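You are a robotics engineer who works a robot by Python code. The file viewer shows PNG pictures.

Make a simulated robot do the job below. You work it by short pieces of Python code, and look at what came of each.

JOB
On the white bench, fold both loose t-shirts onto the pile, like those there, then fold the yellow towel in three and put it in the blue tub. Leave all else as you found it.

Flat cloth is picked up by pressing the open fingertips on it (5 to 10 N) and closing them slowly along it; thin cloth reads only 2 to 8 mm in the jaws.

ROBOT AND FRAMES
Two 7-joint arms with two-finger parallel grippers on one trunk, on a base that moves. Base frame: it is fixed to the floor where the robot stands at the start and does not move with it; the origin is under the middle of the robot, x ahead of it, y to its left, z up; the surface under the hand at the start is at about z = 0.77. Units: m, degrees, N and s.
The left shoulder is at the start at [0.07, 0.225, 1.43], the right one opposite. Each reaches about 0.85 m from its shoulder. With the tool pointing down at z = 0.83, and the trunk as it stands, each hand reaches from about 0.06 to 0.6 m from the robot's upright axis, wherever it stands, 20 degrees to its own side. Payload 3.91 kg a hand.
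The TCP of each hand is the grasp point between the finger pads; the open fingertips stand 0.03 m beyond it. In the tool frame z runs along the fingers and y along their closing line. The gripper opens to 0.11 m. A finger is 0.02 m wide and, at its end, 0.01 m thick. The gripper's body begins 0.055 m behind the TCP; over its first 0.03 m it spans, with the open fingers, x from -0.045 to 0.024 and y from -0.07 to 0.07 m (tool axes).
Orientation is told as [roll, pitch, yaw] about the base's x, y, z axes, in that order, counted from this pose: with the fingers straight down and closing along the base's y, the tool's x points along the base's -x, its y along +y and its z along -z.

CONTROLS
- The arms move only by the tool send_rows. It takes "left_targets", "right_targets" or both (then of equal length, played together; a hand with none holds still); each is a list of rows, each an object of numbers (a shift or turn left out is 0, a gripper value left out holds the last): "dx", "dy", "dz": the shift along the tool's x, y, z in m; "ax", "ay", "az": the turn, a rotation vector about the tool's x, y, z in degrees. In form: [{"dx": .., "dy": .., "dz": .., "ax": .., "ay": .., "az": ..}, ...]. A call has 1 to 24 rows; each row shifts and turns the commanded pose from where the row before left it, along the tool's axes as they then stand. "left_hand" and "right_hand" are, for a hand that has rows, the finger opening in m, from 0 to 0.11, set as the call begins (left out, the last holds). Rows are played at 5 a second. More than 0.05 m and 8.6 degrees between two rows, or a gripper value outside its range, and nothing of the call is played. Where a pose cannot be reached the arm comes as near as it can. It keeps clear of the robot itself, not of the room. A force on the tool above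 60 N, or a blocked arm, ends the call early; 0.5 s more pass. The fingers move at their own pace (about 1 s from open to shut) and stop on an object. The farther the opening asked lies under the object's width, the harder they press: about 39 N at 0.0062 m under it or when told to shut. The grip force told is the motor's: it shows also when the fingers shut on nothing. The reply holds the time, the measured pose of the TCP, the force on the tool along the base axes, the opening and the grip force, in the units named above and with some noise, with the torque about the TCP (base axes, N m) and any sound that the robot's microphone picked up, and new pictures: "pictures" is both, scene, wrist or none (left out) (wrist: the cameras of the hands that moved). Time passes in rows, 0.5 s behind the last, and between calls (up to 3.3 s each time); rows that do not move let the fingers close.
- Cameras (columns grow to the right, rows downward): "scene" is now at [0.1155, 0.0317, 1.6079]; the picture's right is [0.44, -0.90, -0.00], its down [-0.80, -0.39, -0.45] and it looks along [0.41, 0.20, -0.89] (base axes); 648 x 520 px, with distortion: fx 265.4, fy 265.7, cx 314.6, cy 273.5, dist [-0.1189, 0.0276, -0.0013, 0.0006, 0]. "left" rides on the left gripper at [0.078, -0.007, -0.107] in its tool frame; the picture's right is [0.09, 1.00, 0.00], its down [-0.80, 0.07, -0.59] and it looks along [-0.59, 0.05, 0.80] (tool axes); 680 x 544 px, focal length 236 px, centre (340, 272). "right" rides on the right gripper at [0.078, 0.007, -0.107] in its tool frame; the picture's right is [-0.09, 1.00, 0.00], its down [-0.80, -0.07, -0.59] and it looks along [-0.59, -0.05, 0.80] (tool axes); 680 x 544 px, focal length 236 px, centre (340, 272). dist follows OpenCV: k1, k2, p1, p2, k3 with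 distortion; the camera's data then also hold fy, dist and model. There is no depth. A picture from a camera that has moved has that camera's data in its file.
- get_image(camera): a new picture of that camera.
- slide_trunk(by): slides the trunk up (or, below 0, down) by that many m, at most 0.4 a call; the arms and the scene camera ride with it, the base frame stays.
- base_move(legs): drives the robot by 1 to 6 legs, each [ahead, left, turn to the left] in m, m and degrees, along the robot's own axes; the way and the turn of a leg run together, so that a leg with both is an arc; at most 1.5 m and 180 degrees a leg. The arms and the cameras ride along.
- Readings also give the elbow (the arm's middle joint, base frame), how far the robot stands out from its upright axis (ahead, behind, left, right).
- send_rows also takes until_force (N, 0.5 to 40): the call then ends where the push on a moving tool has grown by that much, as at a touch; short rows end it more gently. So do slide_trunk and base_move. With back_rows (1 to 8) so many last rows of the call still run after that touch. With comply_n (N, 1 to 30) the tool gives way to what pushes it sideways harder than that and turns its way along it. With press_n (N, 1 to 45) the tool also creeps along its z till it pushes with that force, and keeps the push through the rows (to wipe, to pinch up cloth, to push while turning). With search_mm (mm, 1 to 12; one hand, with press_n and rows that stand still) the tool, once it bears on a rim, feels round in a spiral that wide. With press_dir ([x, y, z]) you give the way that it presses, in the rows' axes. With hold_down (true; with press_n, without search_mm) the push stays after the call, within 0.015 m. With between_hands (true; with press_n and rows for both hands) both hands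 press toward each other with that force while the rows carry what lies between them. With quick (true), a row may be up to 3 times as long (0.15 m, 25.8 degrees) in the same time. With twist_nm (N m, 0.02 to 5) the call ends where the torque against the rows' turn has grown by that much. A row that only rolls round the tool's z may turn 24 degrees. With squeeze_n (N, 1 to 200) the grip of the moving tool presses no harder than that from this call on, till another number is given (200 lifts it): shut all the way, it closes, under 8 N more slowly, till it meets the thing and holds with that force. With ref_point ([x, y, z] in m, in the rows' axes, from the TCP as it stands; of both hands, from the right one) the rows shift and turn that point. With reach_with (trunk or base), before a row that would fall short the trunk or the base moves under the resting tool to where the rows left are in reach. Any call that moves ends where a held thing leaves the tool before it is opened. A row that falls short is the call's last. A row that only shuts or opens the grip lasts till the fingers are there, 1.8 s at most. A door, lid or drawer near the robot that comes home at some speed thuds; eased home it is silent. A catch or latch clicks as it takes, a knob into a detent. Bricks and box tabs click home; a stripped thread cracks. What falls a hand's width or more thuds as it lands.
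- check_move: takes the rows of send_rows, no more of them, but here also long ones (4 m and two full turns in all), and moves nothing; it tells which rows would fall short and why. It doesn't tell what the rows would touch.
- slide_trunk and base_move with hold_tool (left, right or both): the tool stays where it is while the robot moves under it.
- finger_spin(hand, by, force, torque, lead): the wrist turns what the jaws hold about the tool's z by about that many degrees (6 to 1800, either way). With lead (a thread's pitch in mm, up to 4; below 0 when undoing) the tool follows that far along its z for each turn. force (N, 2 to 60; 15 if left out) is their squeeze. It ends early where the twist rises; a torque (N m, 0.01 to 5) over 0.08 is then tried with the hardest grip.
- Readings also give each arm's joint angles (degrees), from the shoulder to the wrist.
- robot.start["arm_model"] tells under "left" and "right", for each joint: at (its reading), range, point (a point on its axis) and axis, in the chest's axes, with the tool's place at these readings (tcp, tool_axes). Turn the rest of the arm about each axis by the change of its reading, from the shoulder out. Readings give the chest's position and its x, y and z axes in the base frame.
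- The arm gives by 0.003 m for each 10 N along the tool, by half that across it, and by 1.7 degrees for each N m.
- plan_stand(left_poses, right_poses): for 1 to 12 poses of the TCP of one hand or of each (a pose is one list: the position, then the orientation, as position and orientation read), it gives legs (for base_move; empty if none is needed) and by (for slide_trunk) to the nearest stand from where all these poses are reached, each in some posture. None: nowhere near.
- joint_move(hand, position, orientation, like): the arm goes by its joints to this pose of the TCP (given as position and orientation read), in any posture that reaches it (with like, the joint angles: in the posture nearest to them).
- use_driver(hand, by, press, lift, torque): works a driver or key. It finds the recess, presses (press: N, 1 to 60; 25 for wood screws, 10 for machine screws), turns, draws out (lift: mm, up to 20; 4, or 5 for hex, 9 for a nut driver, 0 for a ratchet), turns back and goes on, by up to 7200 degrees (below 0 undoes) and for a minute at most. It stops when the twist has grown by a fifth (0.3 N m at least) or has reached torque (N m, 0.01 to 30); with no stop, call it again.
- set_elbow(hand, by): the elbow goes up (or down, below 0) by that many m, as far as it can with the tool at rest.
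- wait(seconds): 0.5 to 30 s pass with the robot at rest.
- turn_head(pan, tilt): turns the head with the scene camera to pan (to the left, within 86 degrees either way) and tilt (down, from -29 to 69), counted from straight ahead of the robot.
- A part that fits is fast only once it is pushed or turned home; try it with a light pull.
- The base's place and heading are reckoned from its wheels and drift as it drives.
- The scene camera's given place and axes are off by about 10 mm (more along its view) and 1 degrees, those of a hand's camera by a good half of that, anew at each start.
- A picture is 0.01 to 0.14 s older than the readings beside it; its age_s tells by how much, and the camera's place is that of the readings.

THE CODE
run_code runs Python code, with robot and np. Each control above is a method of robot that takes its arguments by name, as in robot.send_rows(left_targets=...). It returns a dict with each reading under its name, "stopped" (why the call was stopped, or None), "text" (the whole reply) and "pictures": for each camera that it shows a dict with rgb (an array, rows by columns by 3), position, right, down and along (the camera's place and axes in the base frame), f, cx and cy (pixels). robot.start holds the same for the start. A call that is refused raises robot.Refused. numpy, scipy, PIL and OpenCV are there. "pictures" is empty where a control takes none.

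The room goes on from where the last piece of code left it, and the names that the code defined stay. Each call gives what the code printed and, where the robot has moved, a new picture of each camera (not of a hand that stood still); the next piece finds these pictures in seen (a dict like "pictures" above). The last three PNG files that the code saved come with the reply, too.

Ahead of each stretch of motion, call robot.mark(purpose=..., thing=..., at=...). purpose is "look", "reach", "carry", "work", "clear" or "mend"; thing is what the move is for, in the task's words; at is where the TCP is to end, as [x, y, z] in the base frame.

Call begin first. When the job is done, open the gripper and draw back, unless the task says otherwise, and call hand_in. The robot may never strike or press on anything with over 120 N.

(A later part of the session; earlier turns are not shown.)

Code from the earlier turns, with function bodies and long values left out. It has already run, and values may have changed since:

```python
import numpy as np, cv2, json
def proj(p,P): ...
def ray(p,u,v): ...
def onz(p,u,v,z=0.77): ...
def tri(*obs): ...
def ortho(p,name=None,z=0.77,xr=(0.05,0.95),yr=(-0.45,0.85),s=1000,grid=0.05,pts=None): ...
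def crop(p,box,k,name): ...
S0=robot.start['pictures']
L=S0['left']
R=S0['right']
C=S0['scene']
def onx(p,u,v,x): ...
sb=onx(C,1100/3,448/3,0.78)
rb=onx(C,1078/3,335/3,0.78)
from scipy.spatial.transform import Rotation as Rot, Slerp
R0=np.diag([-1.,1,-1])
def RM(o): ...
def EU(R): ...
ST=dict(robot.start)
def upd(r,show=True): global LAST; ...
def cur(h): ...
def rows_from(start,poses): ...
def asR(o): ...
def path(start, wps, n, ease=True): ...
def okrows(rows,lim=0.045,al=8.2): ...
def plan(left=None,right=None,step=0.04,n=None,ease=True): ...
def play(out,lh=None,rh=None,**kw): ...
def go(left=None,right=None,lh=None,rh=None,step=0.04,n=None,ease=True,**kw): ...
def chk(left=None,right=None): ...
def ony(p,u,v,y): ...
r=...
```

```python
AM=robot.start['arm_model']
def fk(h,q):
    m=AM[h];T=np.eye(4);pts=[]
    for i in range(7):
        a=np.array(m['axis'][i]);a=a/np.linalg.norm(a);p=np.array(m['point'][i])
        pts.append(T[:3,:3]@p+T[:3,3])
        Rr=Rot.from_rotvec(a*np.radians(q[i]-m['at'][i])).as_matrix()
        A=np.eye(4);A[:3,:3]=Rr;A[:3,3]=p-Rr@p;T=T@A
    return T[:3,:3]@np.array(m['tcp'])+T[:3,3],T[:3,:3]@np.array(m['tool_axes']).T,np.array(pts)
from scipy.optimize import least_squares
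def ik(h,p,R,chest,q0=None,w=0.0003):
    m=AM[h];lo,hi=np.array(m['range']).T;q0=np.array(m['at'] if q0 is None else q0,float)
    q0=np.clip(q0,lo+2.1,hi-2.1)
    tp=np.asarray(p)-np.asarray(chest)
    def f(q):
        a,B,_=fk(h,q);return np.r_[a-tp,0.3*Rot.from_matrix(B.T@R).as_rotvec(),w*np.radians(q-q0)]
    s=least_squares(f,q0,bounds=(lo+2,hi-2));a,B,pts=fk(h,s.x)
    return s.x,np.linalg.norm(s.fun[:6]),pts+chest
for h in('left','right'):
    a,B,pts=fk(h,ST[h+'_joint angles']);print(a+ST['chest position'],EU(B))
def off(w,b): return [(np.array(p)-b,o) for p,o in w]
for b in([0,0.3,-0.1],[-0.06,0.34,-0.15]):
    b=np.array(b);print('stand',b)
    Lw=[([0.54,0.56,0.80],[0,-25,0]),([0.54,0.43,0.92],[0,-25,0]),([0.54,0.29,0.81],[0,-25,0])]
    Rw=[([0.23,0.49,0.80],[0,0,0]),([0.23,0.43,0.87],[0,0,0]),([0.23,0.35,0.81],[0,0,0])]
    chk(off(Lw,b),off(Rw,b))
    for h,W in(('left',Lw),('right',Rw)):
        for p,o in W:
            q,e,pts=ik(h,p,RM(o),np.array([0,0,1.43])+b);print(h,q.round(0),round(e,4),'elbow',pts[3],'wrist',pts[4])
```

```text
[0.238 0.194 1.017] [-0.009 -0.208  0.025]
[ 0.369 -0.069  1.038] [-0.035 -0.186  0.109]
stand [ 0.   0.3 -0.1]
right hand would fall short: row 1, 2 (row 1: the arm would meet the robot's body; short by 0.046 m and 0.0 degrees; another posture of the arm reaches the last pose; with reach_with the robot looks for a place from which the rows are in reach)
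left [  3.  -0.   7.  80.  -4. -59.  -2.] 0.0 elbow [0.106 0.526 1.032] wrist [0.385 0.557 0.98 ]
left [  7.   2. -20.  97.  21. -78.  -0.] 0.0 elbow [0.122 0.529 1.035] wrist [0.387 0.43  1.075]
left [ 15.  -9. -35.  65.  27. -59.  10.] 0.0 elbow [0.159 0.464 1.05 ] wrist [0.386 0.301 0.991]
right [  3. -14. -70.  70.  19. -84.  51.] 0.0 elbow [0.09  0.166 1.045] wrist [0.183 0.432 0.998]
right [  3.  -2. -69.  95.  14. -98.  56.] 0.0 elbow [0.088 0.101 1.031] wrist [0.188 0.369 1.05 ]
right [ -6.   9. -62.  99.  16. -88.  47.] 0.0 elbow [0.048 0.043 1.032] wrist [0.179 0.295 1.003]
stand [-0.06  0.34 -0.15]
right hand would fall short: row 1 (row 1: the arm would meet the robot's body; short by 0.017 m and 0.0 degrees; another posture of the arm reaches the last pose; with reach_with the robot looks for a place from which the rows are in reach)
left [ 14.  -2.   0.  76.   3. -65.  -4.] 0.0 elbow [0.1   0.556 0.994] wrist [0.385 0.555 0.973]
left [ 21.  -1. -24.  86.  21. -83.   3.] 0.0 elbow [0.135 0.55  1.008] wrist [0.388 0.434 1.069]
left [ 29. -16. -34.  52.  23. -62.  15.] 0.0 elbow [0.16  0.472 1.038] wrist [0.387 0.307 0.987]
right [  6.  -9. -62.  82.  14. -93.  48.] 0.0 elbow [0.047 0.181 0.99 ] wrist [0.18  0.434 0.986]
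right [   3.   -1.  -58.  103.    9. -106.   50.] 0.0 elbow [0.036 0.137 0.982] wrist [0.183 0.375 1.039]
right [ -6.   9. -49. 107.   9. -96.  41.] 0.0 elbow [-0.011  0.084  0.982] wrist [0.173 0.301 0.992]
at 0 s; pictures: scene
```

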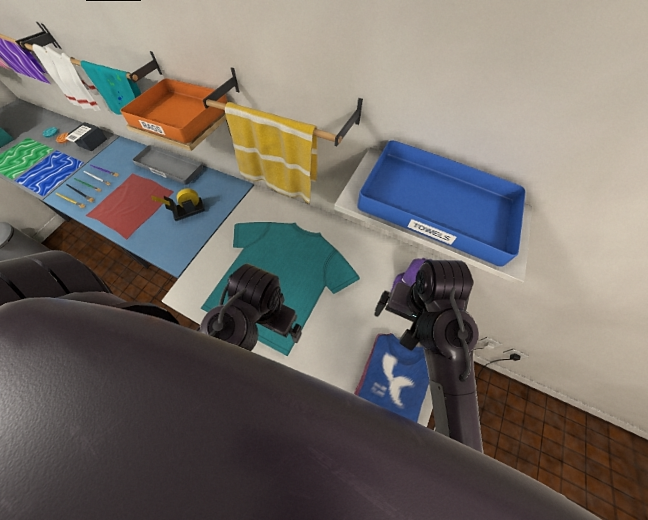

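```python
def Rx(a): return Rot.from_euler('x',a,degrees=True).as_matrix()
def Ry(a): return Rot.from_euler('y',a,degrees=True).as_matrix()
def Rz(a): return Rot.from_euler('z',a,degrees=True).as_matrix()
def T(tip,o):
    R=asR(o); return (np.asarray(tip,float)-0.03*R[:,2],R)
def tip(h):
    p,R=cur(h);return p+0.03*R[:,2]
def arc(p0,p1,Ra,Rb,hgt,n=6):
    s=Slerp([0,1],Rot.from_matrix(np.array([asR(Ra),asR(Rb)])));p0=np.array(p0,float);p1=np.array(p1,float);o=[]
    for i in range(1,n+1):
        a=np.pi*i/n;u=(1-np.cos(a))/2
        o.append(T(p0+(p1-p0)*u+np.array([0,0,hgt*np.sin(a)]),s(i/n).as_matrix()))
    return o
Lf=RM([0,-25,-58]);Rn=RM([0,15,90])
Lw=[T([0.53,0.557,0.775],Lf)]+arc([0.53,0.557,0.775],[0.53,0.30,0.80],Lf,Rx(60)@Lf,0.09,4)
Rw=[T([0.25,0.485,0.775],Rn)]+arc([0.25,0.485,0.775],[0.26,0.37,0.795],Rn,Rx(60)@Rn,0.04,4)
for b in([-0.08,0.38,-0.15],[-0.1,0.42,-0.18],[-0.1,0.45,-0.15]):
    b=np.array(b);print('stand',b)
    chk(off(Lw,b),off(Rw,b))
    for h,W in(('left',Lw),('right',Rw)):
        q=None
        for p,o in W:
            q,e,pts=ik(h,p,asR(o),np.array([0,0,1.43])+b,q);print(h,q.round(0),round(e,4),'elbow',pts[3],'wrist',pts[5])
```

```text
stand [-0.08  0.38 -0.15]
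left hand would fall short: row 1, 2, 4, 5 (row 1: the arm would meet the robot's body; short by 0.191 m and 33.0 degrees; no clear posture reaches the last pose from here; it does with the base 0.0 m ahead and -0.2 to the left and the trunk moved by -0.15; with reach_with the robot looks for a place from which the rows are in reach)
right hand would fall short: row 1, 2, 3, 4, 5 (row 1: the arm would meet the robot's body; short by 0.164 m and 73.0 degrees; another posture of the arm reaches the last pose; with reach_with the robot looks for a place from which the rows are in reach)
left [ 26.  -9.  26.  62. -25. -77. -54.] 0.0 elbow [0.137 0.564 1.022] wrist [0.481 0.636 0.974]
left [ 24.  -5.  -0.  75. -17. -86. -41.] 0.0 elbow [0.127 0.577 1.015] wrist [0.481 0.544 1.055]
left [ 34.  -4. -29.  69.  -9. -93. -25.] 0.0 elbow [0.171 0.574 1.044] wrist [0.481 0.397 1.09 ]
left [ 52. -21. -48.  32.  -2. -89. -17.] 0.0 elbow [0.213 0.485 1.121] wrist [0.481 0.252 1.057]
left [ 49. -21. -62.  30.  -6. -89.  -8.] 0.0704 elbow [0.2   0.48  1.107] wrist [0.431 0.227 0.995]
right [  13.  -13.  -53.   73.  -24. -104.  -12.] 0.0 elbow [0.066 0.238 1.002] wrist [0.25  0.542 0.987]
right [   2.   -8.  -41.   92.  -28. -101.  -20.] 0.0 elbow [0.012 0.211 0.986] wrist [0.251 0.468 1.026]
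right [-14. -13. -21. 107. -36. -95. -37.] 0.0 elbow [-0.062  0.23   0.994] wrist [0.255 0.371 1.038]
right [ -16.  -21.  -20.  108.   63.  -95. -139.] 0.0 elbow [-0.068  0.268  1.008] wrist [0.259 0.277 1.011]
right [  -8.  -21.   -5.   98.   82. -113. -170.] 0.0209 elbow [-0.029  0.263  1.001] wrist [0.269 0.209 0.965]
stand [-0.1   0.42 -0.18]
left hand would fall short: row 1, 2, 4, 5 (row 1: the arm would meet the robot's body; short by 0.181 m and 30.0 degrees; no clear posture reaches the last pose from here; it does with the base 0.0 m ahead and -0.3 to the left; with reach_with the robot looks for a place from which the rows are in reach)
right hand would fall short: row 1, 2, 3, 4 (row 1: the arm would meet the robot's body; short by 0.129 m and 77.0 degrees; another posture of the arm reaches the last pose; with reach_with the robot looks for a place from which the rows are in reach)
left [ 29. -12.  21.  62. -21. -79. -52.] 0.0 elbow [0.128 0.591 1.002] wrist [0.481 0.636 0.974]
left [ 29.  -8.  -4.  72. -13. -88. -39.] 0.0 elbow [0.131 0.604 1.001] wrist [0.481 0.544 1.055]
left [ 42.  -9. -30.  60.  -6. -94. -26.] 0.0 elbow [0.177 0.585 1.043] wrist [0.481 0.397 1.09 ]
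left [ 54. -21. -46.  35. -12. -90.  -9.] 0.0291 elbow [0.199 0.523 1.101] wrist [0.459 0.278 1.061]
left [ 50. -21. -61.  34.  -7. -91.  -9.] 0.0978 elbow [0.184 0.52  1.082] wrist [0.412 0.254 0.999]
right [  11.  -10.  -47.   83.  -26. -110.  -17.] 0.0 elbow [0.037 0.259 0.965] wrist [0.25  0.542 0.987]
right [  -1.   -9.  -34.  100.  -29. -106.  -28.] 0.0 elbow [-0.019  0.252  0.955] wrist [0.251 0.468 1.026]
right [ -14.  -19.  -14.  112.  -33. -102.  -49.] 0.0 elbow [-0.081  0.295  0.971] wrist [0.255 0.371 1.038]
right [ -16.  -21.  -11.  115.   35. -102. -120.] 0.0 elbow [-0.088  0.305  0.976] wrist [0.259 0.277 1.011]
right [  -7.  -21.   -1.  102.   75. -113. -165.] 0.0107 elbow [-0.045  0.302  0.97 ] wrist [0.258 0.222 0.953]
stand [-0.1   0.45 -0.15]
left hand would fall short: row 1, 2, 4, 5 (row 1: the arm would meet the robot's body; short by 0.185 m and 30.0 degrees; no clear posture reaches the last pose from here; it does with the base 0.0 m ahead and -0.3 to the left and the trunk moved by -0.15; with reach_with the robot looks for a place from which the rows are in reach)
right hand would fall short: row 1, 2, 3, 4, 5 (row 1: the arm would meet the robot's body; short by 0.118 m and 76.0 degrees; another posture of the arm reaches the last pose; with reach_with the robot looks for a place from which the rows are in reach)
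left [ 29. -10.  16.  56. -22. -71. -47.] 0.0 elbow [0.129 0.626 1.031] wrist [0.481 0.636 0.974]
left [ 30.  -8.  -9.  66. -12. -82. -36.] 0.0 elbow [0.133 0.631 1.033] wrist [0.481 0.544 1.055]
left [ 44. -13. -33.  51.  -4. -88. -24.] 0.0 elbow [0.181 0.597 1.083] wrist [0.481 0.397 1.09 ]
left [ 52. -21. -49.  35. -13. -86.  -5.] 0.0534 elbow [0.192 0.553 1.121] wrist [0.441 0.301 1.066]
left [ 48. -21. -63.  34.  -7. -87.  -6.] 0.1249 elbow [0.177 0.55  1.104] wrist [0.396 0.28  1.01 ]
right [   9.   -5.  -46.   83.  -27. -106.  -18.] 0.0 elbow [0.03  0.264 0.989] wrist [0.25  0.542 0.987]
right [  -3.   -5.  -31.  100.  -31. -102.  -29.] 0.0 elbow [-0.03   0.261  0.982] wrist [0.251 0.468 1.026]
right [-16. -18.  -7. 111. -36. -98. -52.] 0.0 elbow [-0.089  0.321  1.001] wrist [0.255 0.371 1.038]
right [ -14.  -21.   -6.  111.   46. -101. -135.] 0.0 elbow [-0.078  0.334  1.004] wrist [0.259 0.277 1.011]
right [  -4.  -21.    7.   97.   72. -113. -170.] 0.0124 elbow [-0.031  0.33   0.999] wrist [0.263 0.221 0.956]
at 0 s; pictures: scene
```

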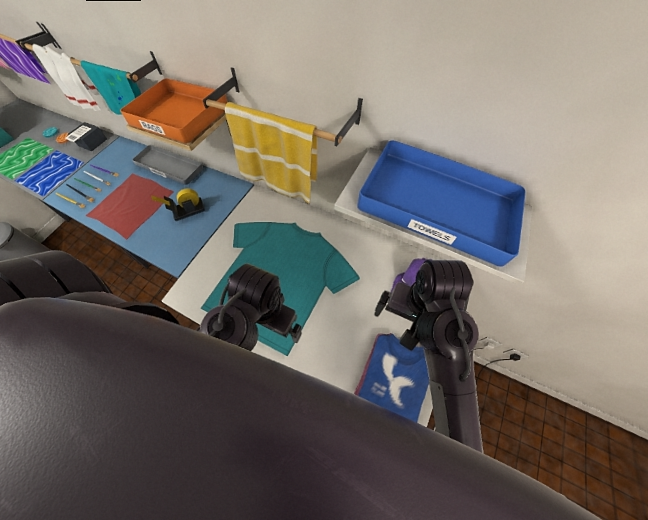

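```python
def tost(w,b):
    # poses as they would lie if the robot stood at b=(x,y,heading,chest z)
    x0,y0,h0=ST['robot x, y, heading'];z0=ST['chest position'][2]
    A=Rz(h0-b[2])
    return [(A@(np.array(p)-[b[0],b[1],b[3]])+[x0,y0,z0],A@asR(o)) for p,o in w]
def ikst(h,W,b,q=None):
    for p,o in W:
        A=Rz(-b[2]);q,e,pts=ik(h,A@(np.array(p)-[b[0],b[1],b[3]]),A@asR(o),np.zeros(3),q)
        pts=pts@A+[b[0],b[1],b[3]];print(h,q.round(0),round(e,4),'elbow',pts[3],'wrist',pts[5])
Rf=RM([0,-25,58]);Ln=RM([0,10,-90])
Rw=[T([0.525,0.112,0.83],Rf),T([0.525,0.112,0.775],Rf)]+arc([0.525,0.112,0.775],[0.525,0.365,0.80],Rf,Ry(-12)@Rx(-50)@Rf,0.08,4)
Lw=[T([0.25,0.183,0.83],Ln),T([0.25,0.183,0.775],Ln)]+arc([0.25,0.183,0.775],[0.26,0.295,0.795],Ln,Rx(-45)@Ln,0.04,4)
for b in([-0.05,0.22,0,1.28],[-0.05,0.2,15,1.28],[-0.05,0.15,25,1.28],[-0.03,0.18,20,1.32],[-0.06,0.28,0,1.28]):
    print('stand',b)
    chk(tost(Lw,b),tost(Rw,b))
    ikst('left',Lw[1::2],b);ikst('right',Rw[1::2],b)
```

```text
stand [-0.05, 0.22, 0, 1.28]
left hand would fall short: row 1, 2, 3, 4, 5, 6 (row 1: the arm would meet the robot's body; short by 0.217 m and 79.0 degrees; another posture of the arm reaches the last pose; with reach_with the robot looks for a place from which the rows are in reach)
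right hand would fall short: row 1, 2, 3, 4, 5, 6 (row 1: the arm would meet the robot's body; short by 0.171 m and 52.0 degrees; no clear posture reaches the last pose from here; it does with the base 0.141 m ahead and 0.141 to the left; with reach_with the robot looks for a place from which the rows are in reach)
left [   3.    3.  -54.   95.   -7. -103.  -29.] 0.0 elbow [0.047 0.442 0.981] wrist [0.25  0.145 0.992]
left [-23.  -5. -22. 119. -12. -95. -59.] 0.0 elbow [-0.08   0.409  0.998] wrist [0.255 0.287 1.04 ]
left [ -17.  -21.   -2.  110.   72. -105. -165.] 0.0 elbow [-0.044  0.336  1.007] wrist [0.26  0.421 0.975]
right [ 20.  -5.  10.  68. -48. -70. -19.] 0.0 elbow [0.137 0.017 1.005] wrist [0.476 0.033 0.974]
right [ 31.  -4. -35.  73. -31. -88.   5.] 0.0 elbow [0.188 0.025 1.034] wrist [0.454 0.252 1.075]
right [ 45. -21. -70.  38.  -6. -84.   8.] 0.0581 elbow [0.216 0.119 1.092] wrist [0.404 0.41  0.992]
stand [-0.05, 0.2, 15, 1.28]
left hand would fall short: row 1, 2, 3, 4, 5, 6 (row 1: the arm would meet the robot's body; short by 0.261 m and 92.0 degrees; another posture of the arm reaches the last pose; with reach_with the robot looks for a place from which the rows are in reach)
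right hand would fall short: row 1, 2, 6 (row 1: the arm would meet the robot's body; short by 0.186 m and 39.0 degrees; no clear posture reaches the last pose from here; it does with the base 0.1 m ahead and 0.0 to the left; it does with the tool turned by [29.0, 3.0, 8.0] degrees about the base axes; with reach_with the robot looks for a place from which the rows are in reach)
left [   7.   -3.  -61.   88.  -10. -102.  -34.] 0.0 elbow [0.012 0.414 0.985] wrist [0.25  0.145 0.992]
left [-16.  -8. -29. 111. -17. -98. -62.] 0.0 elbow [-0.09   0.367  0.991] wrist [0.255 0.287 1.04 ]
left [ -12.  -21.  -11.  102.   58. -104. -155.] 0.0 elbow [-0.053  0.317  1.004] wrist [0.26  0.421 0.975]
right [ 11.   8.  16.  79. -66. -62.   7.] 0.0 elbow [ 0.158 -0.025  0.992] wrist [0.476 0.033 0.974]
right [ 24.   3. -19.  84. -53. -93.  25.] 0.0 elbow [0.214 0.025 1.015] wrist [0.454 0.252 1.075]
right [ 50. -21. -61.  23.  -5. -85.  10.] 0.0106 elbow [0.251 0.175 1.113] wrist [0.432 0.457 0.979]
stand [-0.05, 0.15, 25, 1.28]
left hand would fall short: row 1, 2, 3, 4, 5, 6 (row 1: the arm would meet the robot's body; short by 0.266 m and 102.0 degrees; another posture of the arm reaches the last pose; with reach_with the robot looks for a place from which the rows are in reach)
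right hand would fall short: row 1, 2, 3, 5, 6 (row 1: the arm would meet the robot's body; short by 0.18 m and 29.0 degrees; the last pose is in reach with the trunk moved by -0.05 m; with reach_with the robot looks for a place from which the rows are in reach)
left [   8.   -3.  -62.   89.  -13. -101.  -40.] 0.0 elbow [-0.026  0.374  0.985] wrist [0.25  0.145 0.992]
left [ -13.  -12.  -27.  107.  -20. -101.  -71.] 0.0 elbow [-0.099  0.299  0.992] wrist [0.255 0.287 1.04 ]
left [  -7.  -21.  -10.   96.   45. -107. -150.] 0.0 elbow [-0.05   0.276  1.001] wrist [0.26  0.421 0.975]
right [  3.  12.  17.  86. -66. -58.  17.] 0.0 elbow [ 0.17  -0.073  0.99 ] wrist [0.476 0.033 0.974]
right [ 22.   5. -12.  86. -55. -96.  31.] 0.0 elbow [0.233 0.01  1.009] wrist [0.454 0.252 1.075]
right [ 54. -21. -55.  14.  -3. -83.  11.] 0.0067 elbow [0.263 0.182 1.13 ] wrist [0.434 0.461 0.977]
stand [-0.03, 0.18, 20, 1.32]
left hand would fall short: row 1, 2, 3, 4, 5, 6 (row 1: the arm would meet the robot's body; short by 0.245 m and 91.0 degrees; another posture of the arm reaches the last pose; with reach_with the robot looks for a place from which the rows are in reach)
right hand would fall short: row 1, 2, 6 (row 1: the arm would meet the robot's body; short by 0.106 m and 20.0 degrees; no clear posture reaches the last pose from here; it does with the base 0.1 m ahead and 0.0 to the left; it does with the tool turned by [29.0, 0.0, 8.0] degrees about the base axes; with reach_with the robot looks for a place from which the rows are in reach)
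left [  7.  -1. -66.  85.  -9. -95. -35.] 0.0 elbow [0.007 0.408 1.024] wrist [0.25  0.145 0.992]
left [-17.  -6. -29. 106. -20. -92. -63.] 0.0 elbow [-0.096  0.351  1.031] wrist [0.255 0.287 1.04 ]
left [  -9.  -21.  -10.   93.   68. -103. -170.] 0.0054 elbow [-0.03   0.301  1.042] wrist [0.262 0.422 0.979]
right [  2.  13.  11.  82. -57. -52.   8.] 0.0 elbow [ 0.163 -0.067  1.03 ] wrist [0.476 0.033 0.974]
right [ 19.  10. -23.  87. -44. -89.  26.] 0.0 elbow [ 0.234 -0.01   1.046] wrist [0.454 0.252 1.075]
right [ 48. -21. -61.  18.  -4. -81.  14.] 0.0128 elbow [0.267 0.18  1.146] wrist [0.431 0.455 0.981]
stand [-0.06, 0.28, 0, 1.28]
left hand would fall short: row 1, 2, 3, 4, 5, 6 (row 1: the arm would meet the robot's body; short by 0.261 m and 77.0 degrees; another posture of the arm reaches the last pose; with reach_with the robot looks for a place from which the rows are in reach)
right hand would fall short: row 1, 2, 3, 4, 5, 6 (row 1: the arm would meet the robot's body; short by 0.206 m and 53.0 degrees; no clear posture reaches the last pose from here; it does with the base 0.071 m ahead and 0.071 to the left; it does with the tool turned by [22.0, -10.0, 17.0] degrees about the base axes; with reach_with the robot looks for a place from which the rows are in reach)
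left [   9.   -6.  -58.   83.   -5. -102.  -27.] 0.0 elbow [0.065 0.454 0.99 ] wrist [0.25  0.145 0.992]
left [-15.  -5. -32. 111. -11. -95. -49.] 0.0 elbow [-0.051  0.467  0.988] wrist [0.255 0.287 1.04 ]
left [ -14.  -21.  -12.  105.   82. -102. -165.] 0.0088 elbow [-0.039  0.393  1.005] wrist [0.264 0.423 0.981]
right [ 23.  -1.  17.  63. -54. -70. -20.] 0.0 elbow [0.144 0.056 1.012] wrist [0.476 0.033 0.974]
right [ 29.   0. -27.  78. -38. -87.   4.] 0.0 elbow [0.168 0.061 1.026] wrist [0.454 0.252 1.075]
right [ 47. -21. -68.  32.  -6. -83.   5.] 0.0219 elbow [0.213 0.179 1.099] wrist [0.424 0.447 0.982]
at 0 s; pictures: scene
```

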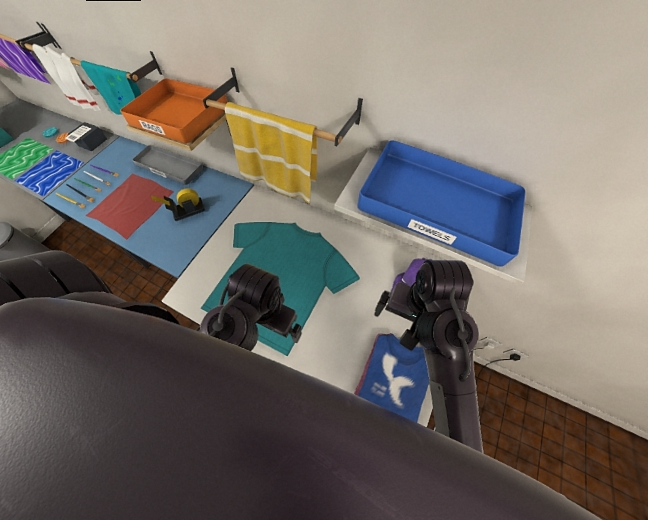

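```python
b=[-0.05,0.22,0,1.28]
print('R alone');chk(None,tost(Rw[:2],b))
print('L alone');chk(tost(Lw[:2],b),None)
for yaw in(-90,-45,0,45,90):
    print('L yaw',yaw);chk([([0.26,0.19,1.0],[0,0,yaw])],None)
for yaw in(-90,-45,0,45,90):
    print('R yaw',yaw);chk(None,[([0.45,-0.15,1.0],[0,0,yaw])])
```

```text
R alone
right hand would fall short: row 1, 2 (row 1: the arm would meet the robot's body; short by 0.164 m and 49.0 degrees; another posture of the arm reaches the last pose; with reach_with the robot looks for a place from which the rows are in reach)
L alone
left hand would fall short: row 1, 2 (row 1: the arm would meet the robot's body; short by 0.217 m and 79.0 degrees; the last pose is in reach with the trunk moved by -0.35 m; with reach_with the robot looks for a place from which the rows are in reach)
L yaw -90
every row is in reach
L yaw -45
every row is in reach
L yaw 0
every row is in reach
L yaw 45
every row is in reach
L yaw 90
every row is in reach
R yaw -90
every row is in reach
R yaw -45
every row is in reach
R yaw 0
every row is in reach
R yaw 45
right hand would fall short: row 1 (row 1: the arm would meet the robot's body; short by 0.101 m and 37.0 degrees; another posture of the arm reaches the last pose; with reach_with the robot looks for a place from which the rows are in reach)
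R yaw 90
right hand would fall short: row 1 (row 1: the arm would meet the robot's body; short by 0.11 m and 82.0 degrees; another posture of the arm reaches the last pose; with reach_with the robot looks for a place from which the rows are in reach)
at 0 s; pictures: scene
```

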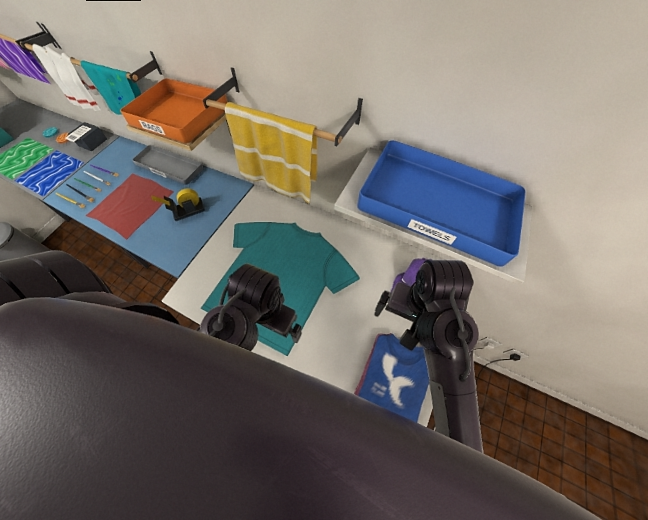

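```python
def ik2(h,p,R,b=None,j2=25,q0=None):
    if b is None: b=list(ST['robot x, y, heading'])+[ST['chest position'][2]]
    A=Rz(-b[2]);tp=A@(np.array(p)-[b[0],b[1],b[3]]);R=A@asR(R)
    m=AM[h];lo,hi=np.array(m['range']).T
    best=None
    for s0 in ([q0] if q0 is not None else [])+[[0,25,-30,90,0,-80,0],[20,25,-60,80,0,-80,0]]:
        def f(q):
            a,B,_=fk(h,q);return np.r_[a-tp,0.3*Rot.from_matrix(B.T@R).as_rotvec(),0.002*np.radians(q[1]-j2),0.0005*np.radians(q[4]),0.0001*np.radians(q[6])]
        s=least_squares(f,np.clip(np.array(s0,float),lo+4.1,hi-4.1),bounds=(lo+4,hi-4))
        if best is None or s.cost<best.cost-1e-12:best=s
    pts=fk(h,best.x)[2]@A+[b[0],b[1],b[3]]
    return best.x,np.linalg.norm(best.fun[:6]),pts
def show(h,W,b=None,j2=25):
    q=None
    for p,o in W:
        q,e,pts=ik2(h,p,o,b,j2,q);print(h[0],q.round(0),round(e,4),'elbow',pts[3],'wrist',pts[5])
Rw=[T([0.525,0.112,0.775],Rf)]+arc([0.525,0.112,0.775],[0.525,0.365,0.80],Rf,Ry(-12)@Rx(-42)@Rf,0.08,4)
Lw=[T([0.25,0.183,0.775],Ln)]+arc([0.25,0.183,0.775],[0.26,0.295,0.795],Ln,Rx(-42)@Ln,0.04,4)
for b in([-0.05,0.27,10,1.28],[-0.04,0.25,20,1.28],[-0.05,0.30,10,1.25]):
    print(b);show('left',Lw,b);show('right',Rw,b)
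```

```text
[-0.05, 0.27, 10, 1.28]
l [  11.  -10.  -68.   79.    6. -101.  -39.] 0.0 elbow [0.052 0.446 0.995] wrist [0.25  0.145 0.992]
l [   4.   -4.  -61.   94.   14. -100.  -52.] 0.0 elbow [0.017 0.47  0.984] wrist [0.251 0.201 1.026]
l [ -6.  -2. -50. 106.  25. -97. -75.] 0.0 elbow [-0.036  0.476  0.981] wrist [0.255 0.281 1.041]
l [ -16.   -9.  -36.  109.   45.  -95. -112.] 0.0 elbow [-0.075  0.433  0.993] wrist [0.259 0.359 1.025]
l [ 21.  31. -54. 103. -66. -28.  26.] 0.0 elbow [0.058 0.658 1.036] wrist [0.26  0.412 0.982]
r [ 16.  27.  -4.  73. -69. -41.  21.] 0.0 elbow [ 0.172 -0.055  1.027] wrist [0.476 0.033 0.974]
r [ 22.  27. -14.  86. -77. -55.  41.] 0.0 elbow [ 0.195 -0.048  1.036] wrist [0.464 0.109 1.043]
r [ 14.   5. -20.  94.   1. -90. -30.] 0.0 elbow [0.151 0.059 0.995] wrist [0.454 0.237 1.076]
r [ 31.   3. -44.  77.  -3. -91.  -6.] 0.0 elbow [0.22  0.084 1.029] wrist [0.444 0.366 1.054]
r [ 41.  -6. -60.  51.  -8. -87.   9.] 0.0 elbow [0.248 0.142 1.064] wrist [0.435 0.44  0.986]
[-0.04, 0.25, 20, 1.28]
l [  10.  -12.  -73.   78.    4. -100.  -41.] 0.0 elbow [0.03  0.43  0.996] wrist [0.25  0.145 0.992]
l [  4.  -6. -65.  92.  11. -99. -55.] 0.0 elbow [-0.007  0.447  0.986] wrist [0.251 0.201 1.026]
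l [ -5.  -4. -54. 103.  22. -98. -78.] 0.0 elbow [-0.055  0.446  0.982] wrist [0.255 0.281 1.041]
l [ -14.  -10.  -40.  106.   41.  -97. -113.] 0.0 elbow [-0.082  0.406  0.992] wrist [0.259 0.359 1.025]
l [  77.   22. -124.  103.  -27.   -1.   53.] 0.0 elbow [0.172 0.669 1.208] wrist [0.26  0.412 0.982]
r [  2.  27.  11.  84. -71. -43.  24.] 0.0 elbow [ 0.174 -0.061  1.015] wrist [0.476 0.033 0.974]
r [  9.  31.  -1.  96. -80. -55.  47.] 0.0 elbow [ 0.209 -0.062  1.028] wrist [0.464 0.108 1.043]
r [  7.  10. -16. 103.  14. -91. -36.] 0.0 elbow [0.169 0.037 0.988] wrist [0.454 0.237 1.076]
r [ 25.  11. -41.  86.   5. -95.  -9.] 0.0 elbow [0.247 0.066 1.018] wrist [0.444 0.366 1.054]
r [ 36.   4. -55.  63.  -4. -92.   9.] 0.0 elbow [0.277 0.121 1.044] wrist [0.435 0.44  0.986]
[-0.05, 0.3, 10, 1.25]
l [  13.  -15.  -70.   78.    8. -105.  -39.] 0.0 elbow [0.064 0.452 0.974] wrist [0.25  0.145 0.992]
l [   8.   -8.  -65.   93.   17. -104.  -51.] 0.0 elbow [0.037 0.48  0.96 ] wrist [0.251 0.201 1.026]
l [  -0.   -3.  -57.  106.   29. -102.  -72.] 0.0 elbow [-0.006  0.501  0.952] wrist [0.255 0.281 1.041]
l [  -9.   -6.  -46.  110.   53.  -99. -108.] 0.0 elbow [-0.046  0.483  0.955] wrist [0.259 0.359 1.025]
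l [  84.   23. -128.  111.  -22.   -7.   67.] 0.0 elbow [0.236 0.682 1.211] wrist [0.26  0.412 0.982]
r [ 16.  27.   2.  76. -77. -43.  24.] 0.0 elbow [ 0.173 -0.031  1.   ] wrist [0.476 0.033 0.974]
r [ 27.  39. -22.  90. -80. -43.  52.] 0.0 elbow [ 0.211 -0.067  1.046] wrist [0.464 0.108 1.043]
r [ 110.   22. -139.   97.  -44.   -5.  113.] 0.0 elbow [0.341 0.039 1.333] wrist [0.454 0.237 1.076]
r [ 29.   7. -43.  85.   7. -96. -18.] 0.0 elbow [0.214 0.095 0.994] wrist [0.444 0.366 1.054]
r [ 38.   1. -57.  65.  -3. -93.   2.] 0.0 elbow [0.244 0.136 1.021] wrist [0.435 0.44  0.986]
at 0 s; pictures: none, as the robot has not moved
```

```python
Rf=RM([0,-30,50]);Ln=RM([0,-5,-90])
Rw=[T([0.525,0.112,0.775],Rf)]+arc([0.525,0.112,0.775],[0.525,0.365,0.80],Rf,Ry(-18)@Rx(-22)@Rf,0.08,4)
Lw=[T([0.25,0.183,0.775],Ln)]+arc([0.25,0.183,0.775],[0.26,0.295,0.795],Ln,Ry(-15)@Rx(-25)@Ln,0.04,4)
for b in([-0.04,0.22,10,1.36],[-0.03,0.20,20,1.37],[-0.04,0.25,10,1.39]):
    print(b);show('left',Lw,b,20);show('right',Rw,b,20)
```

```text
[-0.04, 0.22, 10, 1.36]
l [ -1.   1. -50.  84. -22. -79. -29.] 0.0 elbow [-0.001  0.446  1.06 ] wrist [0.25  0.202 0.994]
l [ -6.   6. -43.  95. -33. -75. -25.] 0.0 elbow [-0.029  0.466  1.061] wrist [0.238 0.242 1.022]
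l [  0.  19. -43. 102. -54. -61.  -1.] 0.0 elbow [-0.011  0.536  1.072] wrist [0.229 0.305 1.033]
l [-11.  21. -30. 105. -51. -52. -18.] 0.0 elbow [-0.063  0.542  1.078] wrist [0.22  0.367 1.018]
l [-15.  21. -24. 100. -47. -39. -29.] 0.0 elbow [-0.083  0.544  1.083] wrist [0.211 0.405 0.979]
r [ 10.  20. -10.  68. -44. -35.  11.] 0.0 elbow [ 0.15  -0.078  1.085] wrist [0.454 0.028 0.966]
r [  7.  19. -14.  85. -39. -48.  15.] 0.0 elbow [ 0.134 -0.075  1.08 ] wrist [0.438 0.084 1.027]
r [ 15.  18. -35.  87. -22. -59.  18.] 0.0 elbow [ 0.17  -0.056  1.086] wrist [0.423 0.193 1.057]
r [ 36.  13. -66.  73. -17. -60.  39.] 0.0 elbow [ 0.253 -0.009  1.126] wrist [0.408 0.302 1.037]
r [ 41.  -0. -81.  51.  -7. -56.  41.] 0.0 elbow [0.259 0.065 1.137] wrist [0.393 0.358 0.976]
[-0.03, 0.2, 20, 1.37]
l [  1.  -1. -55.  80. -22. -77. -34.] 0.0 elbow [-0.02   0.422  1.071] wrist [0.25  0.202 0.994]
l [ -3.   4. -48.  90. -35. -74. -29.] 0.0 elbow [-0.046  0.44   1.07 ] wrist [0.238 0.242 1.022]
l [  62.   17. -116.   99.  -39.  -27.   47.] 0.0 elbow [0.171 0.588 1.227] wrist [0.229 0.305 1.033]
l [  75.   19. -136.  103.  -14.  -18.   46.] 0.0 elbow [0.185 0.608 1.281] wrist [0.22  0.367 1.018]
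l [  72.   21. -143.   97.    1.  -12.   37.] 0.0 elbow [0.172 0.617 1.268] wrist [0.211 0.405 0.979]
r [ -3.  20.   2.  77. -42. -35.  11.] 0.0 elbow [ 0.152 -0.086  1.089] wrist [0.454 0.028 0.966]
r [ -6.  20.  -3.  92. -35. -48.  13.] 0.0 elbow [ 0.138 -0.085  1.087] wrist [0.438 0.084 1.027]
r [  3.  19. -24.  95. -12. -60.   9.] 0.0 elbow [ 0.172 -0.063  1.085] wrist [0.423 0.193 1.057]
r [ 25.  19. -57.  80.  -4. -64.  28.] 0.0 elbow [ 0.264 -0.02   1.113] wrist [0.408 0.302 1.037]
r [ 39.   9. -79.  58.  -6. -60.  47.] 0.0 elbow [0.3   0.051 1.14 ] wrist [0.393 0.358 0.976]
[-0.04, 0.25, 10, 1.39]
l [  7.  -1. -57.  72. -28. -71. -15.] 0.0 elbow [0.039 0.468 1.095] wrist [0.25  0.202 0.994]
l [  9.   8. -59.  84. -43. -65.   0.] 0.0 elbow [0.043 0.516 1.097] wrist [0.238 0.242 1.022]
l [  5.  18. -53.  95. -43. -58.  -4.] 0.0 elbow [0.011 0.563 1.102] wrist [0.229 0.305 1.033]
l [ -7.  20. -38.  98. -40. -49. -22.] 0.0 elbow [-0.048  0.569  1.105] wrist [0.22  0.367 1.018]
l [-11.  21. -33.  93. -38. -36. -31.] 0.0 elbow [-0.065  0.573  1.109] wrist [0.211 0.405 0.979]
r [ 10.  20.  -8.  61. -42. -30.   5.] 0.0 elbow [ 0.154 -0.048  1.116] wrist [0.454 0.028 0.966]
r [  5.  20. -11.  80. -37. -44.   9.] 0.0 elbow [ 0.127 -0.049  1.109] wrist [0.438 0.084 1.027]
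r [ 11.  19. -31.  85. -19. -54.  12.] 0.0 elbow [ 0.152 -0.034  1.112] wrist [0.423 0.193 1.057]
r [ 33.  16. -67.  72. -13. -55.  36.] 0.0 elbow [0.243 0.003 1.15 ] wrist [0.408 0.302 1.037]
r [ 40.   2. -84.  49.  -5. -52.  42.] 0.0 elbow [0.256 0.081 1.161] wrist [0.393 0.358 0.976]
at 0 s; pictures: none, as the robot has not moved
```

```python
def drive(x,y,h,**kw):
    x0,y0,h0=ST['robot x, y, heading'];dh=h-h0
    d=Rz(-(h0+dh/2))@np.array([x-x0,y-y0,0])
    if abs(dh)>0.5: a=np.radians(dh)/2; d=d*a/np.sin(a)
    r=upd(robot.base_move(legs=[[float(d[0]),float(d[1]),float(dh)]],**kw));print('  base',ST['robot x, y, heading'],'chest',ST['chest position']);return r
def trunk(z,**kw):
    r=upd(robot.slide_trunk(by=float(z-ST['chest position'][2]),**kw));print('  chest',ST['chest position']);return r
def img(c):
    r=robot.get_image(camera=c);return r['pictures'][c]
robot.mark(purpose='reach',thing='teal t-shirt',at=[0.51,0.10,0.85])
drive(-0.04,0.20,12)
trunk(1.36)
upd(robot.turn_head(pan=0,tilt=58))
ortho(img('scene'),'a.png')
```

```text
t=2.3 stop=None
  l p[0.153 0.436 1.015] o[-0.  0. 12.] F[-1.7 -1.9  0.3] gap 0.1100 gf 0
  r p[0.335 0.207 1.036] o[-0.  0. 12.] F[ 0.1 -0.8  1. ] gap 0.1100 gf 0
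  base [-0.0393, 0.1971, 11.9] chest [-0.039, 0.1986, 1.4303]
t=3.7 stop=None
  l p[0.153 0.435 0.946] o[-0.  0. 12.] F[ 0.6 -2.7 -1. ] gap 0.1100 gf 0
  r p[0.335 0.206 0.966] o[-0.  0. 12.] F[ 0.  -0.9  0.9] gap 0.1100 gf 0
  chest [-0.0387, 0.1972, 1.36]
t=5.0 stop=None
  l p[0.153 0.435 0.946] o[-0.  0. 12.] F[ 0.6 -2.7 -1.1] gap 0.1100 gf 0
  r p[0.335 0.206 0.966] o[-0.  0. 12.] F[ 0.  -0.9  0.9] gap 0.1100 gf 0
at 5 s; pictures: scene, right, left, a.png
```

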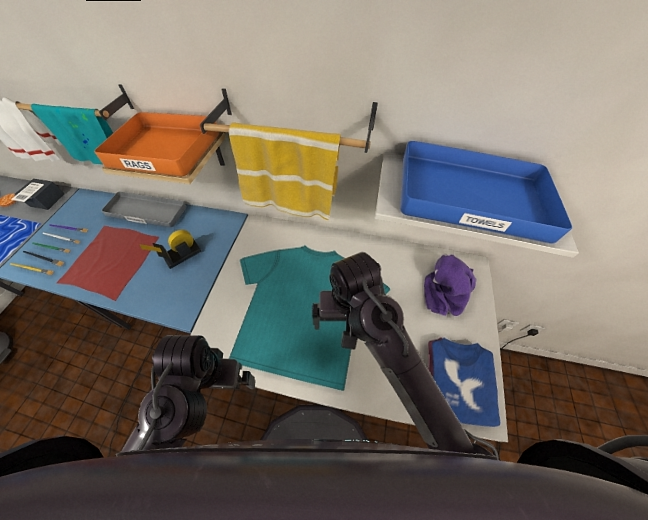

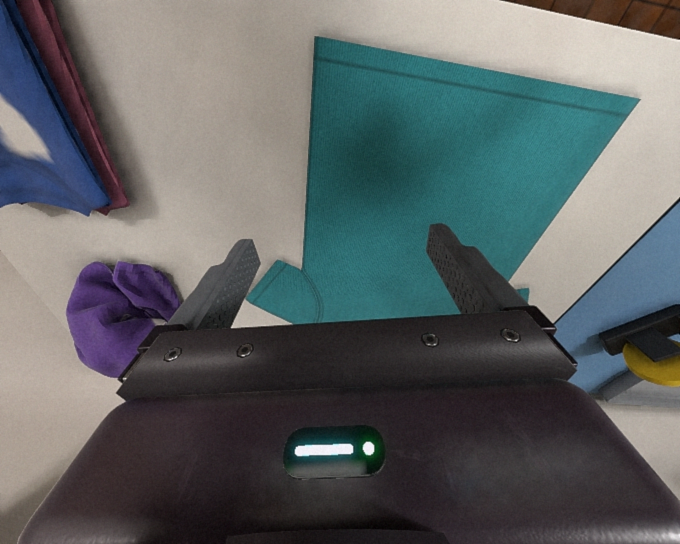

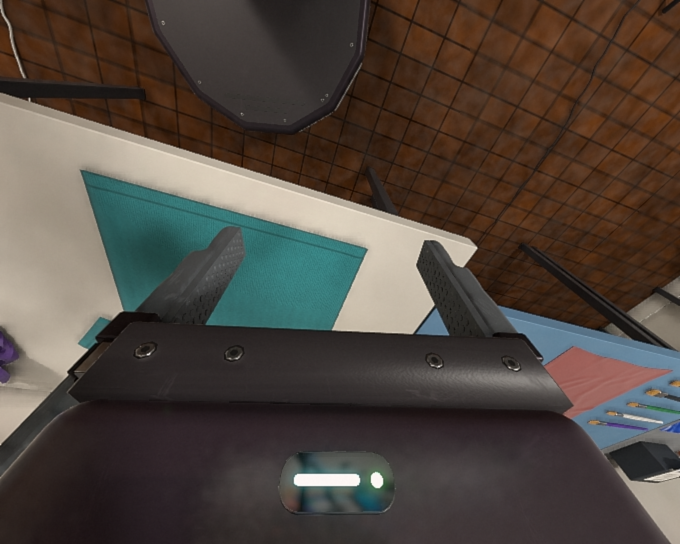

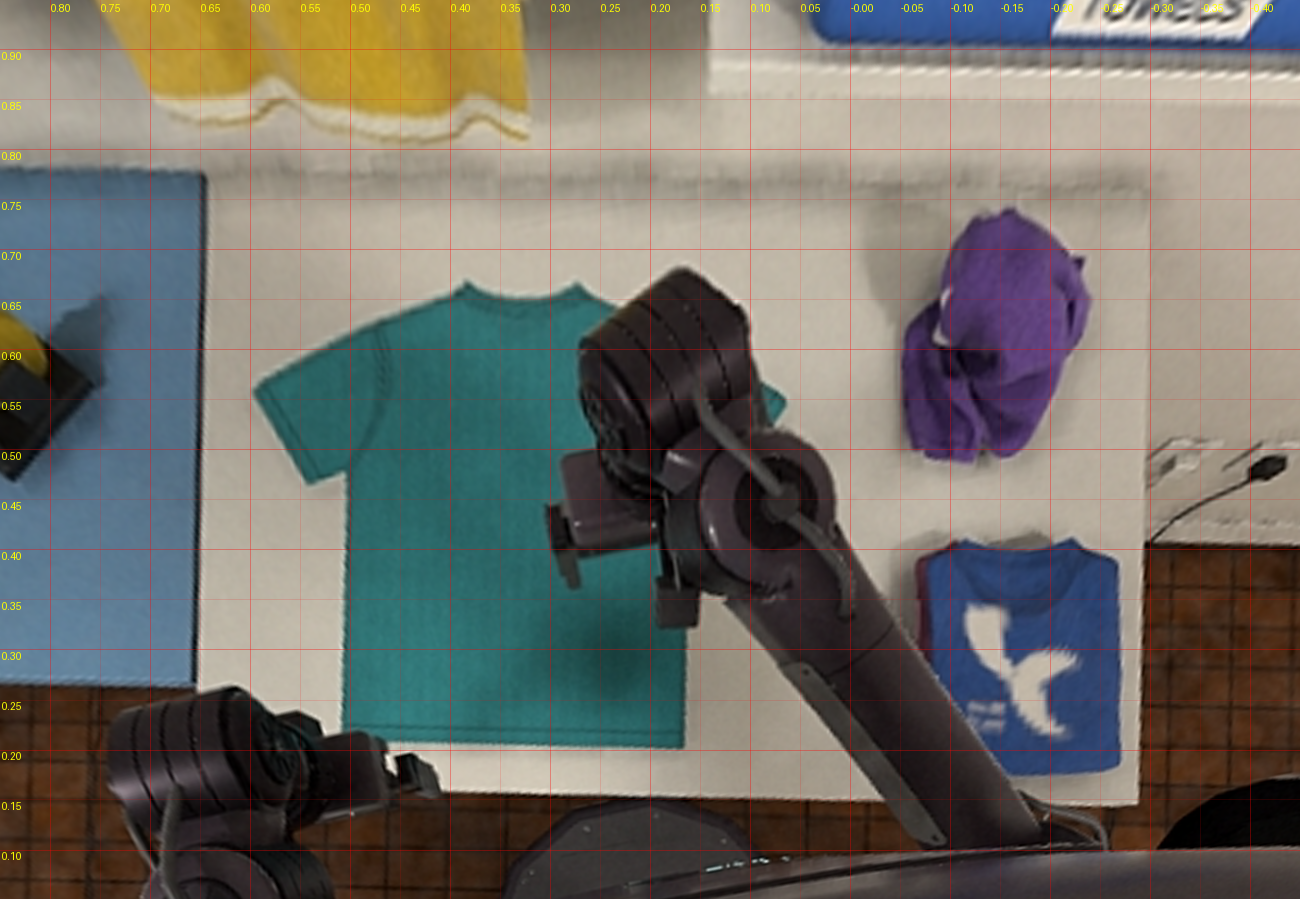

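```python
S1=dict(seen)
print('legs',onz(S1['left'],370,167,0),onz(S1['left'],143,94,0))
print('hem R',tri((S1['right'],315,37),(S1['left'],81,170),(L,317.5,150)))
print('hem L',tri((S1['right'],640,99),(S1['left'],366,249),(L,555,174)))
print('sleeve low',tri((S1['right'],278,260),(L,294,292),(R,465,215)))
print('sleeve up',tri((S1['right'],247,299),(L,269,320),(R,423.5,262)))
ortho(S1['right'],'a.png',z=0.778,xr=(0.1,0.75),yr=(-0.3,0.7))
Rf=RM([0,-30,50]);Ln=RM([0,-10,-90])
chk([T([0.25,0.185,0.82],Ln)],[T([0.52,0.112,0.82],Rf)])
```

```text
legs [0.262 0.599 0.   ] [ 0.271 -0.263  0.   ]
hem R (array([0.217, 0.166, 0.786]), [0.0031, 0.0002, 0.003])
hem L (array([0.221, 0.492, 0.781]), [0.0011, 0.0016, 0.0027])
sleeve low (array([0.461, 0.127, 0.783]), [0.0028, 0.0035, 0.0013])
sleeve up (array([0.549, 0.072, 0.78 ]), [0.0024, 0.0025, 0.0003])
every row is in reach
at 5 s; pictures: scene, a.png
```

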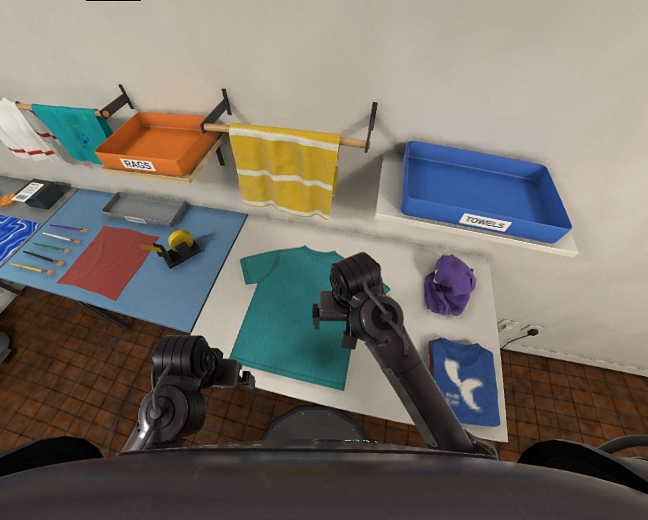

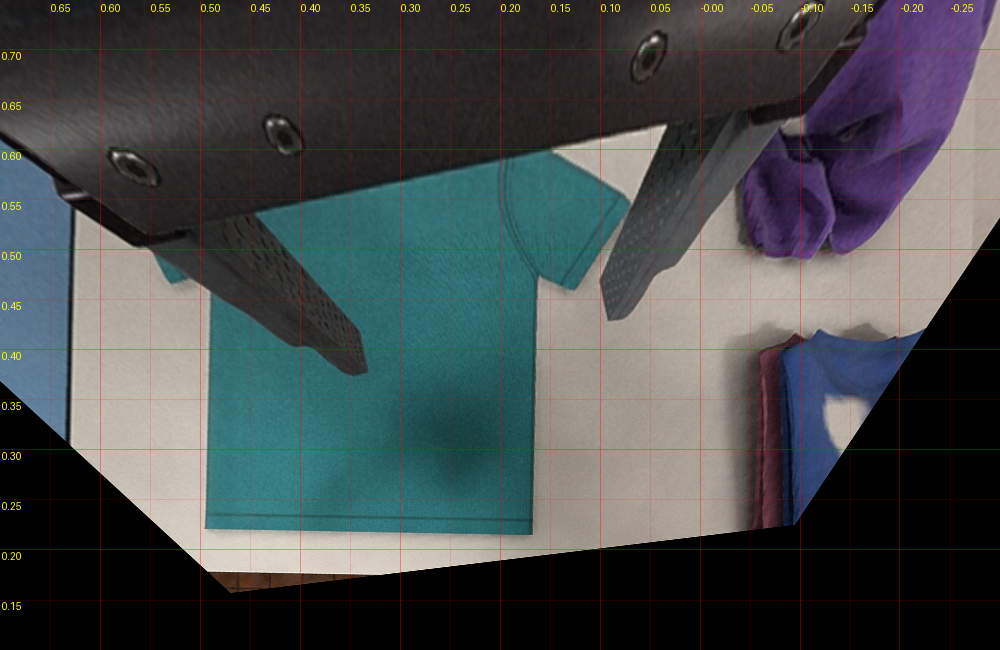

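```python
Rf=RM([0,-28,55]);Ln=RM([0,-8,-90])
robot.mark(purpose='reach',thing='teal t-shirt',at=list(T([0.525,0.116,0.775],Rf)[0]))
go([T([0.255,0.187,0.81],Ln)],[T([0.525,0.116,0.81],Rf)],lh=0.05,rh=0.05)
print(ST['left_joint angles'],ST['left_elbow'],ST['right_joint angles'],ST['right_elbow'],ST['chest position'])
Rw=[T([0.525,0.116,0.775],Rf)]+arc([0.525,0.116,0.775],[0.525,0.365,0.80],Rf,Ry(-14)@Rx(-28)@Rf,0.08,6)
Lw=[T([0.255,0.187,0.775],Ln)]+arc([0.255,0.187,0.775],[0.265,0.29,0.795],Ln,Ry(-10)@Rx(-27)@Ln,0.04,6)
chk(Lw,Rw)
```

```text
t=9.8 stop=None
  l p[0.254 0.191 0.84 ] o[ -0.  -8. -90.] F[ 0.2 -2.1 -2.2] gap 0.0501 gf 0
  r p[0.516 0.104 0.837] o[  0. -28.  55.] F[-0.5  0.5  0.8] gap 0.0504 gf 0
  left joints allow a turn about the tool's z of: [270.0, -120.0] | right joints allow a turn about the tool's z of: [30.0, -270.0]
[-8.7, 0.5, -41.9, 94.6, -14.8, -83.7, -45.9] [-0.0461, 0.414, 1.061] [6.5, -1.9, 17.4, 77.1, -45.1, -60.4, -16.7] [0.125, 0.005, 1.064] [-0.037, 0.1956, 1.36]
every row is in reach
at 10 s; pictures: scene, right, left
```

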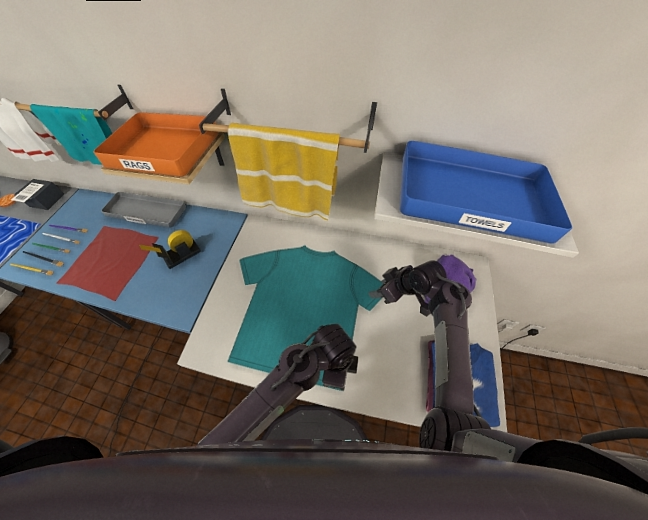

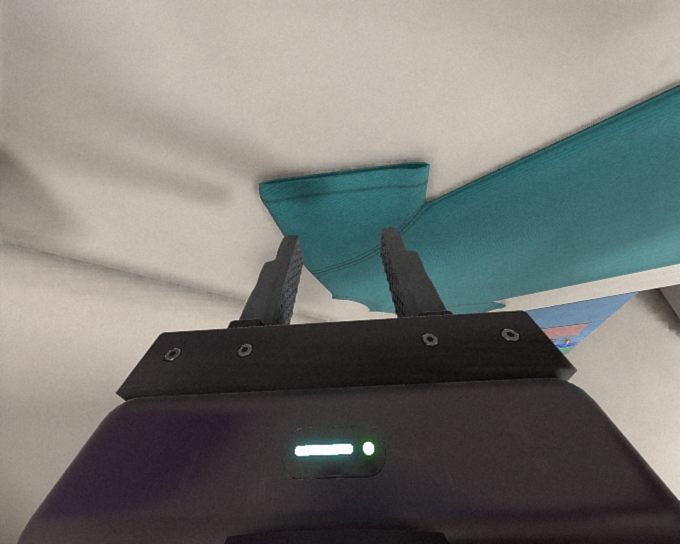

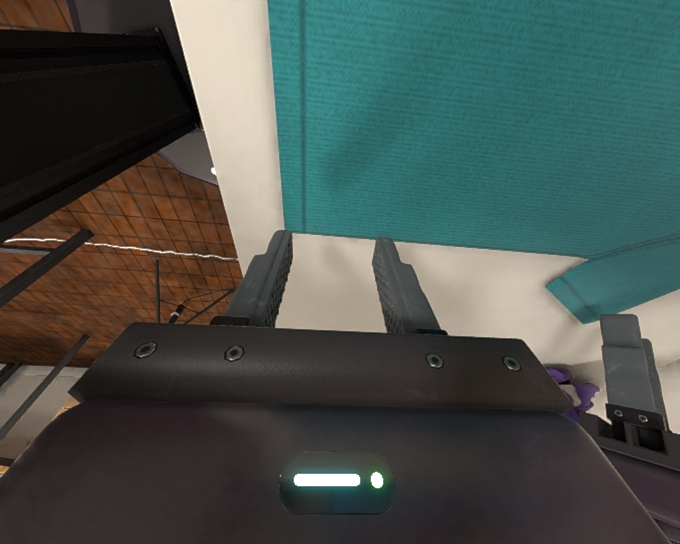

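```python
print('corner',onz(seen['left'],285.5,231,0.779),'sleeve',onz(seen['right'],260,185,0.779),onz(seen['right'],429,164,0.779))
go([T([0.255,0.187,0.782],Ln)],[T([0.525,0.116,0.785],Rf)],n=3)
def still(n): return [dict(dx=0.0) for _ in range(n)]
r=upd(robot.send_rows(left_targets=still(5),right_targets=still(5),press_n=7,press_dir=[0.3,0,0.95]))
print(tip('left'),tip('right'))
```

```text
corner [0.212 0.17  0.779] sleeve [0.547 0.066 0.779] [0.46  0.122 0.779]
t=10.9 stop=None
  l p[0.255 0.191 0.812] o[  0.  -8. -90.] F[-0.5 -0.7  1.1] gap 0.0501 gf 0
  r p[0.518 0.104 0.812] o[  0. -28.  55.] F[-0.1 -0.4  1.5] gap 0.0504 gf 0
  left joints allow a turn about the tool's z of: [260.0, -90.0] | right joints allow a turn about the tool's z of: [40.0, -270.0]
t=12.3 stop=None
  l p[0.255 0.193 0.804] o[  0.  -8. -90.] F[ 0.6 -0.7  2.5] gap 0.0501 gf 0
  r p[0.518 0.105 0.806] o[  0. -28.  55.] F[-1.1 -0.9  1.5] gap 0.0504 gf 0
  left joints allow a turn about the tool's z of: [260.0, -90.0] | right joints allow a turn about the tool's z of: [40.0, -270.0]
[0.255 0.189 0.775] [0.526 0.117 0.779]
at 12 s; pictures: scene, right, left
```

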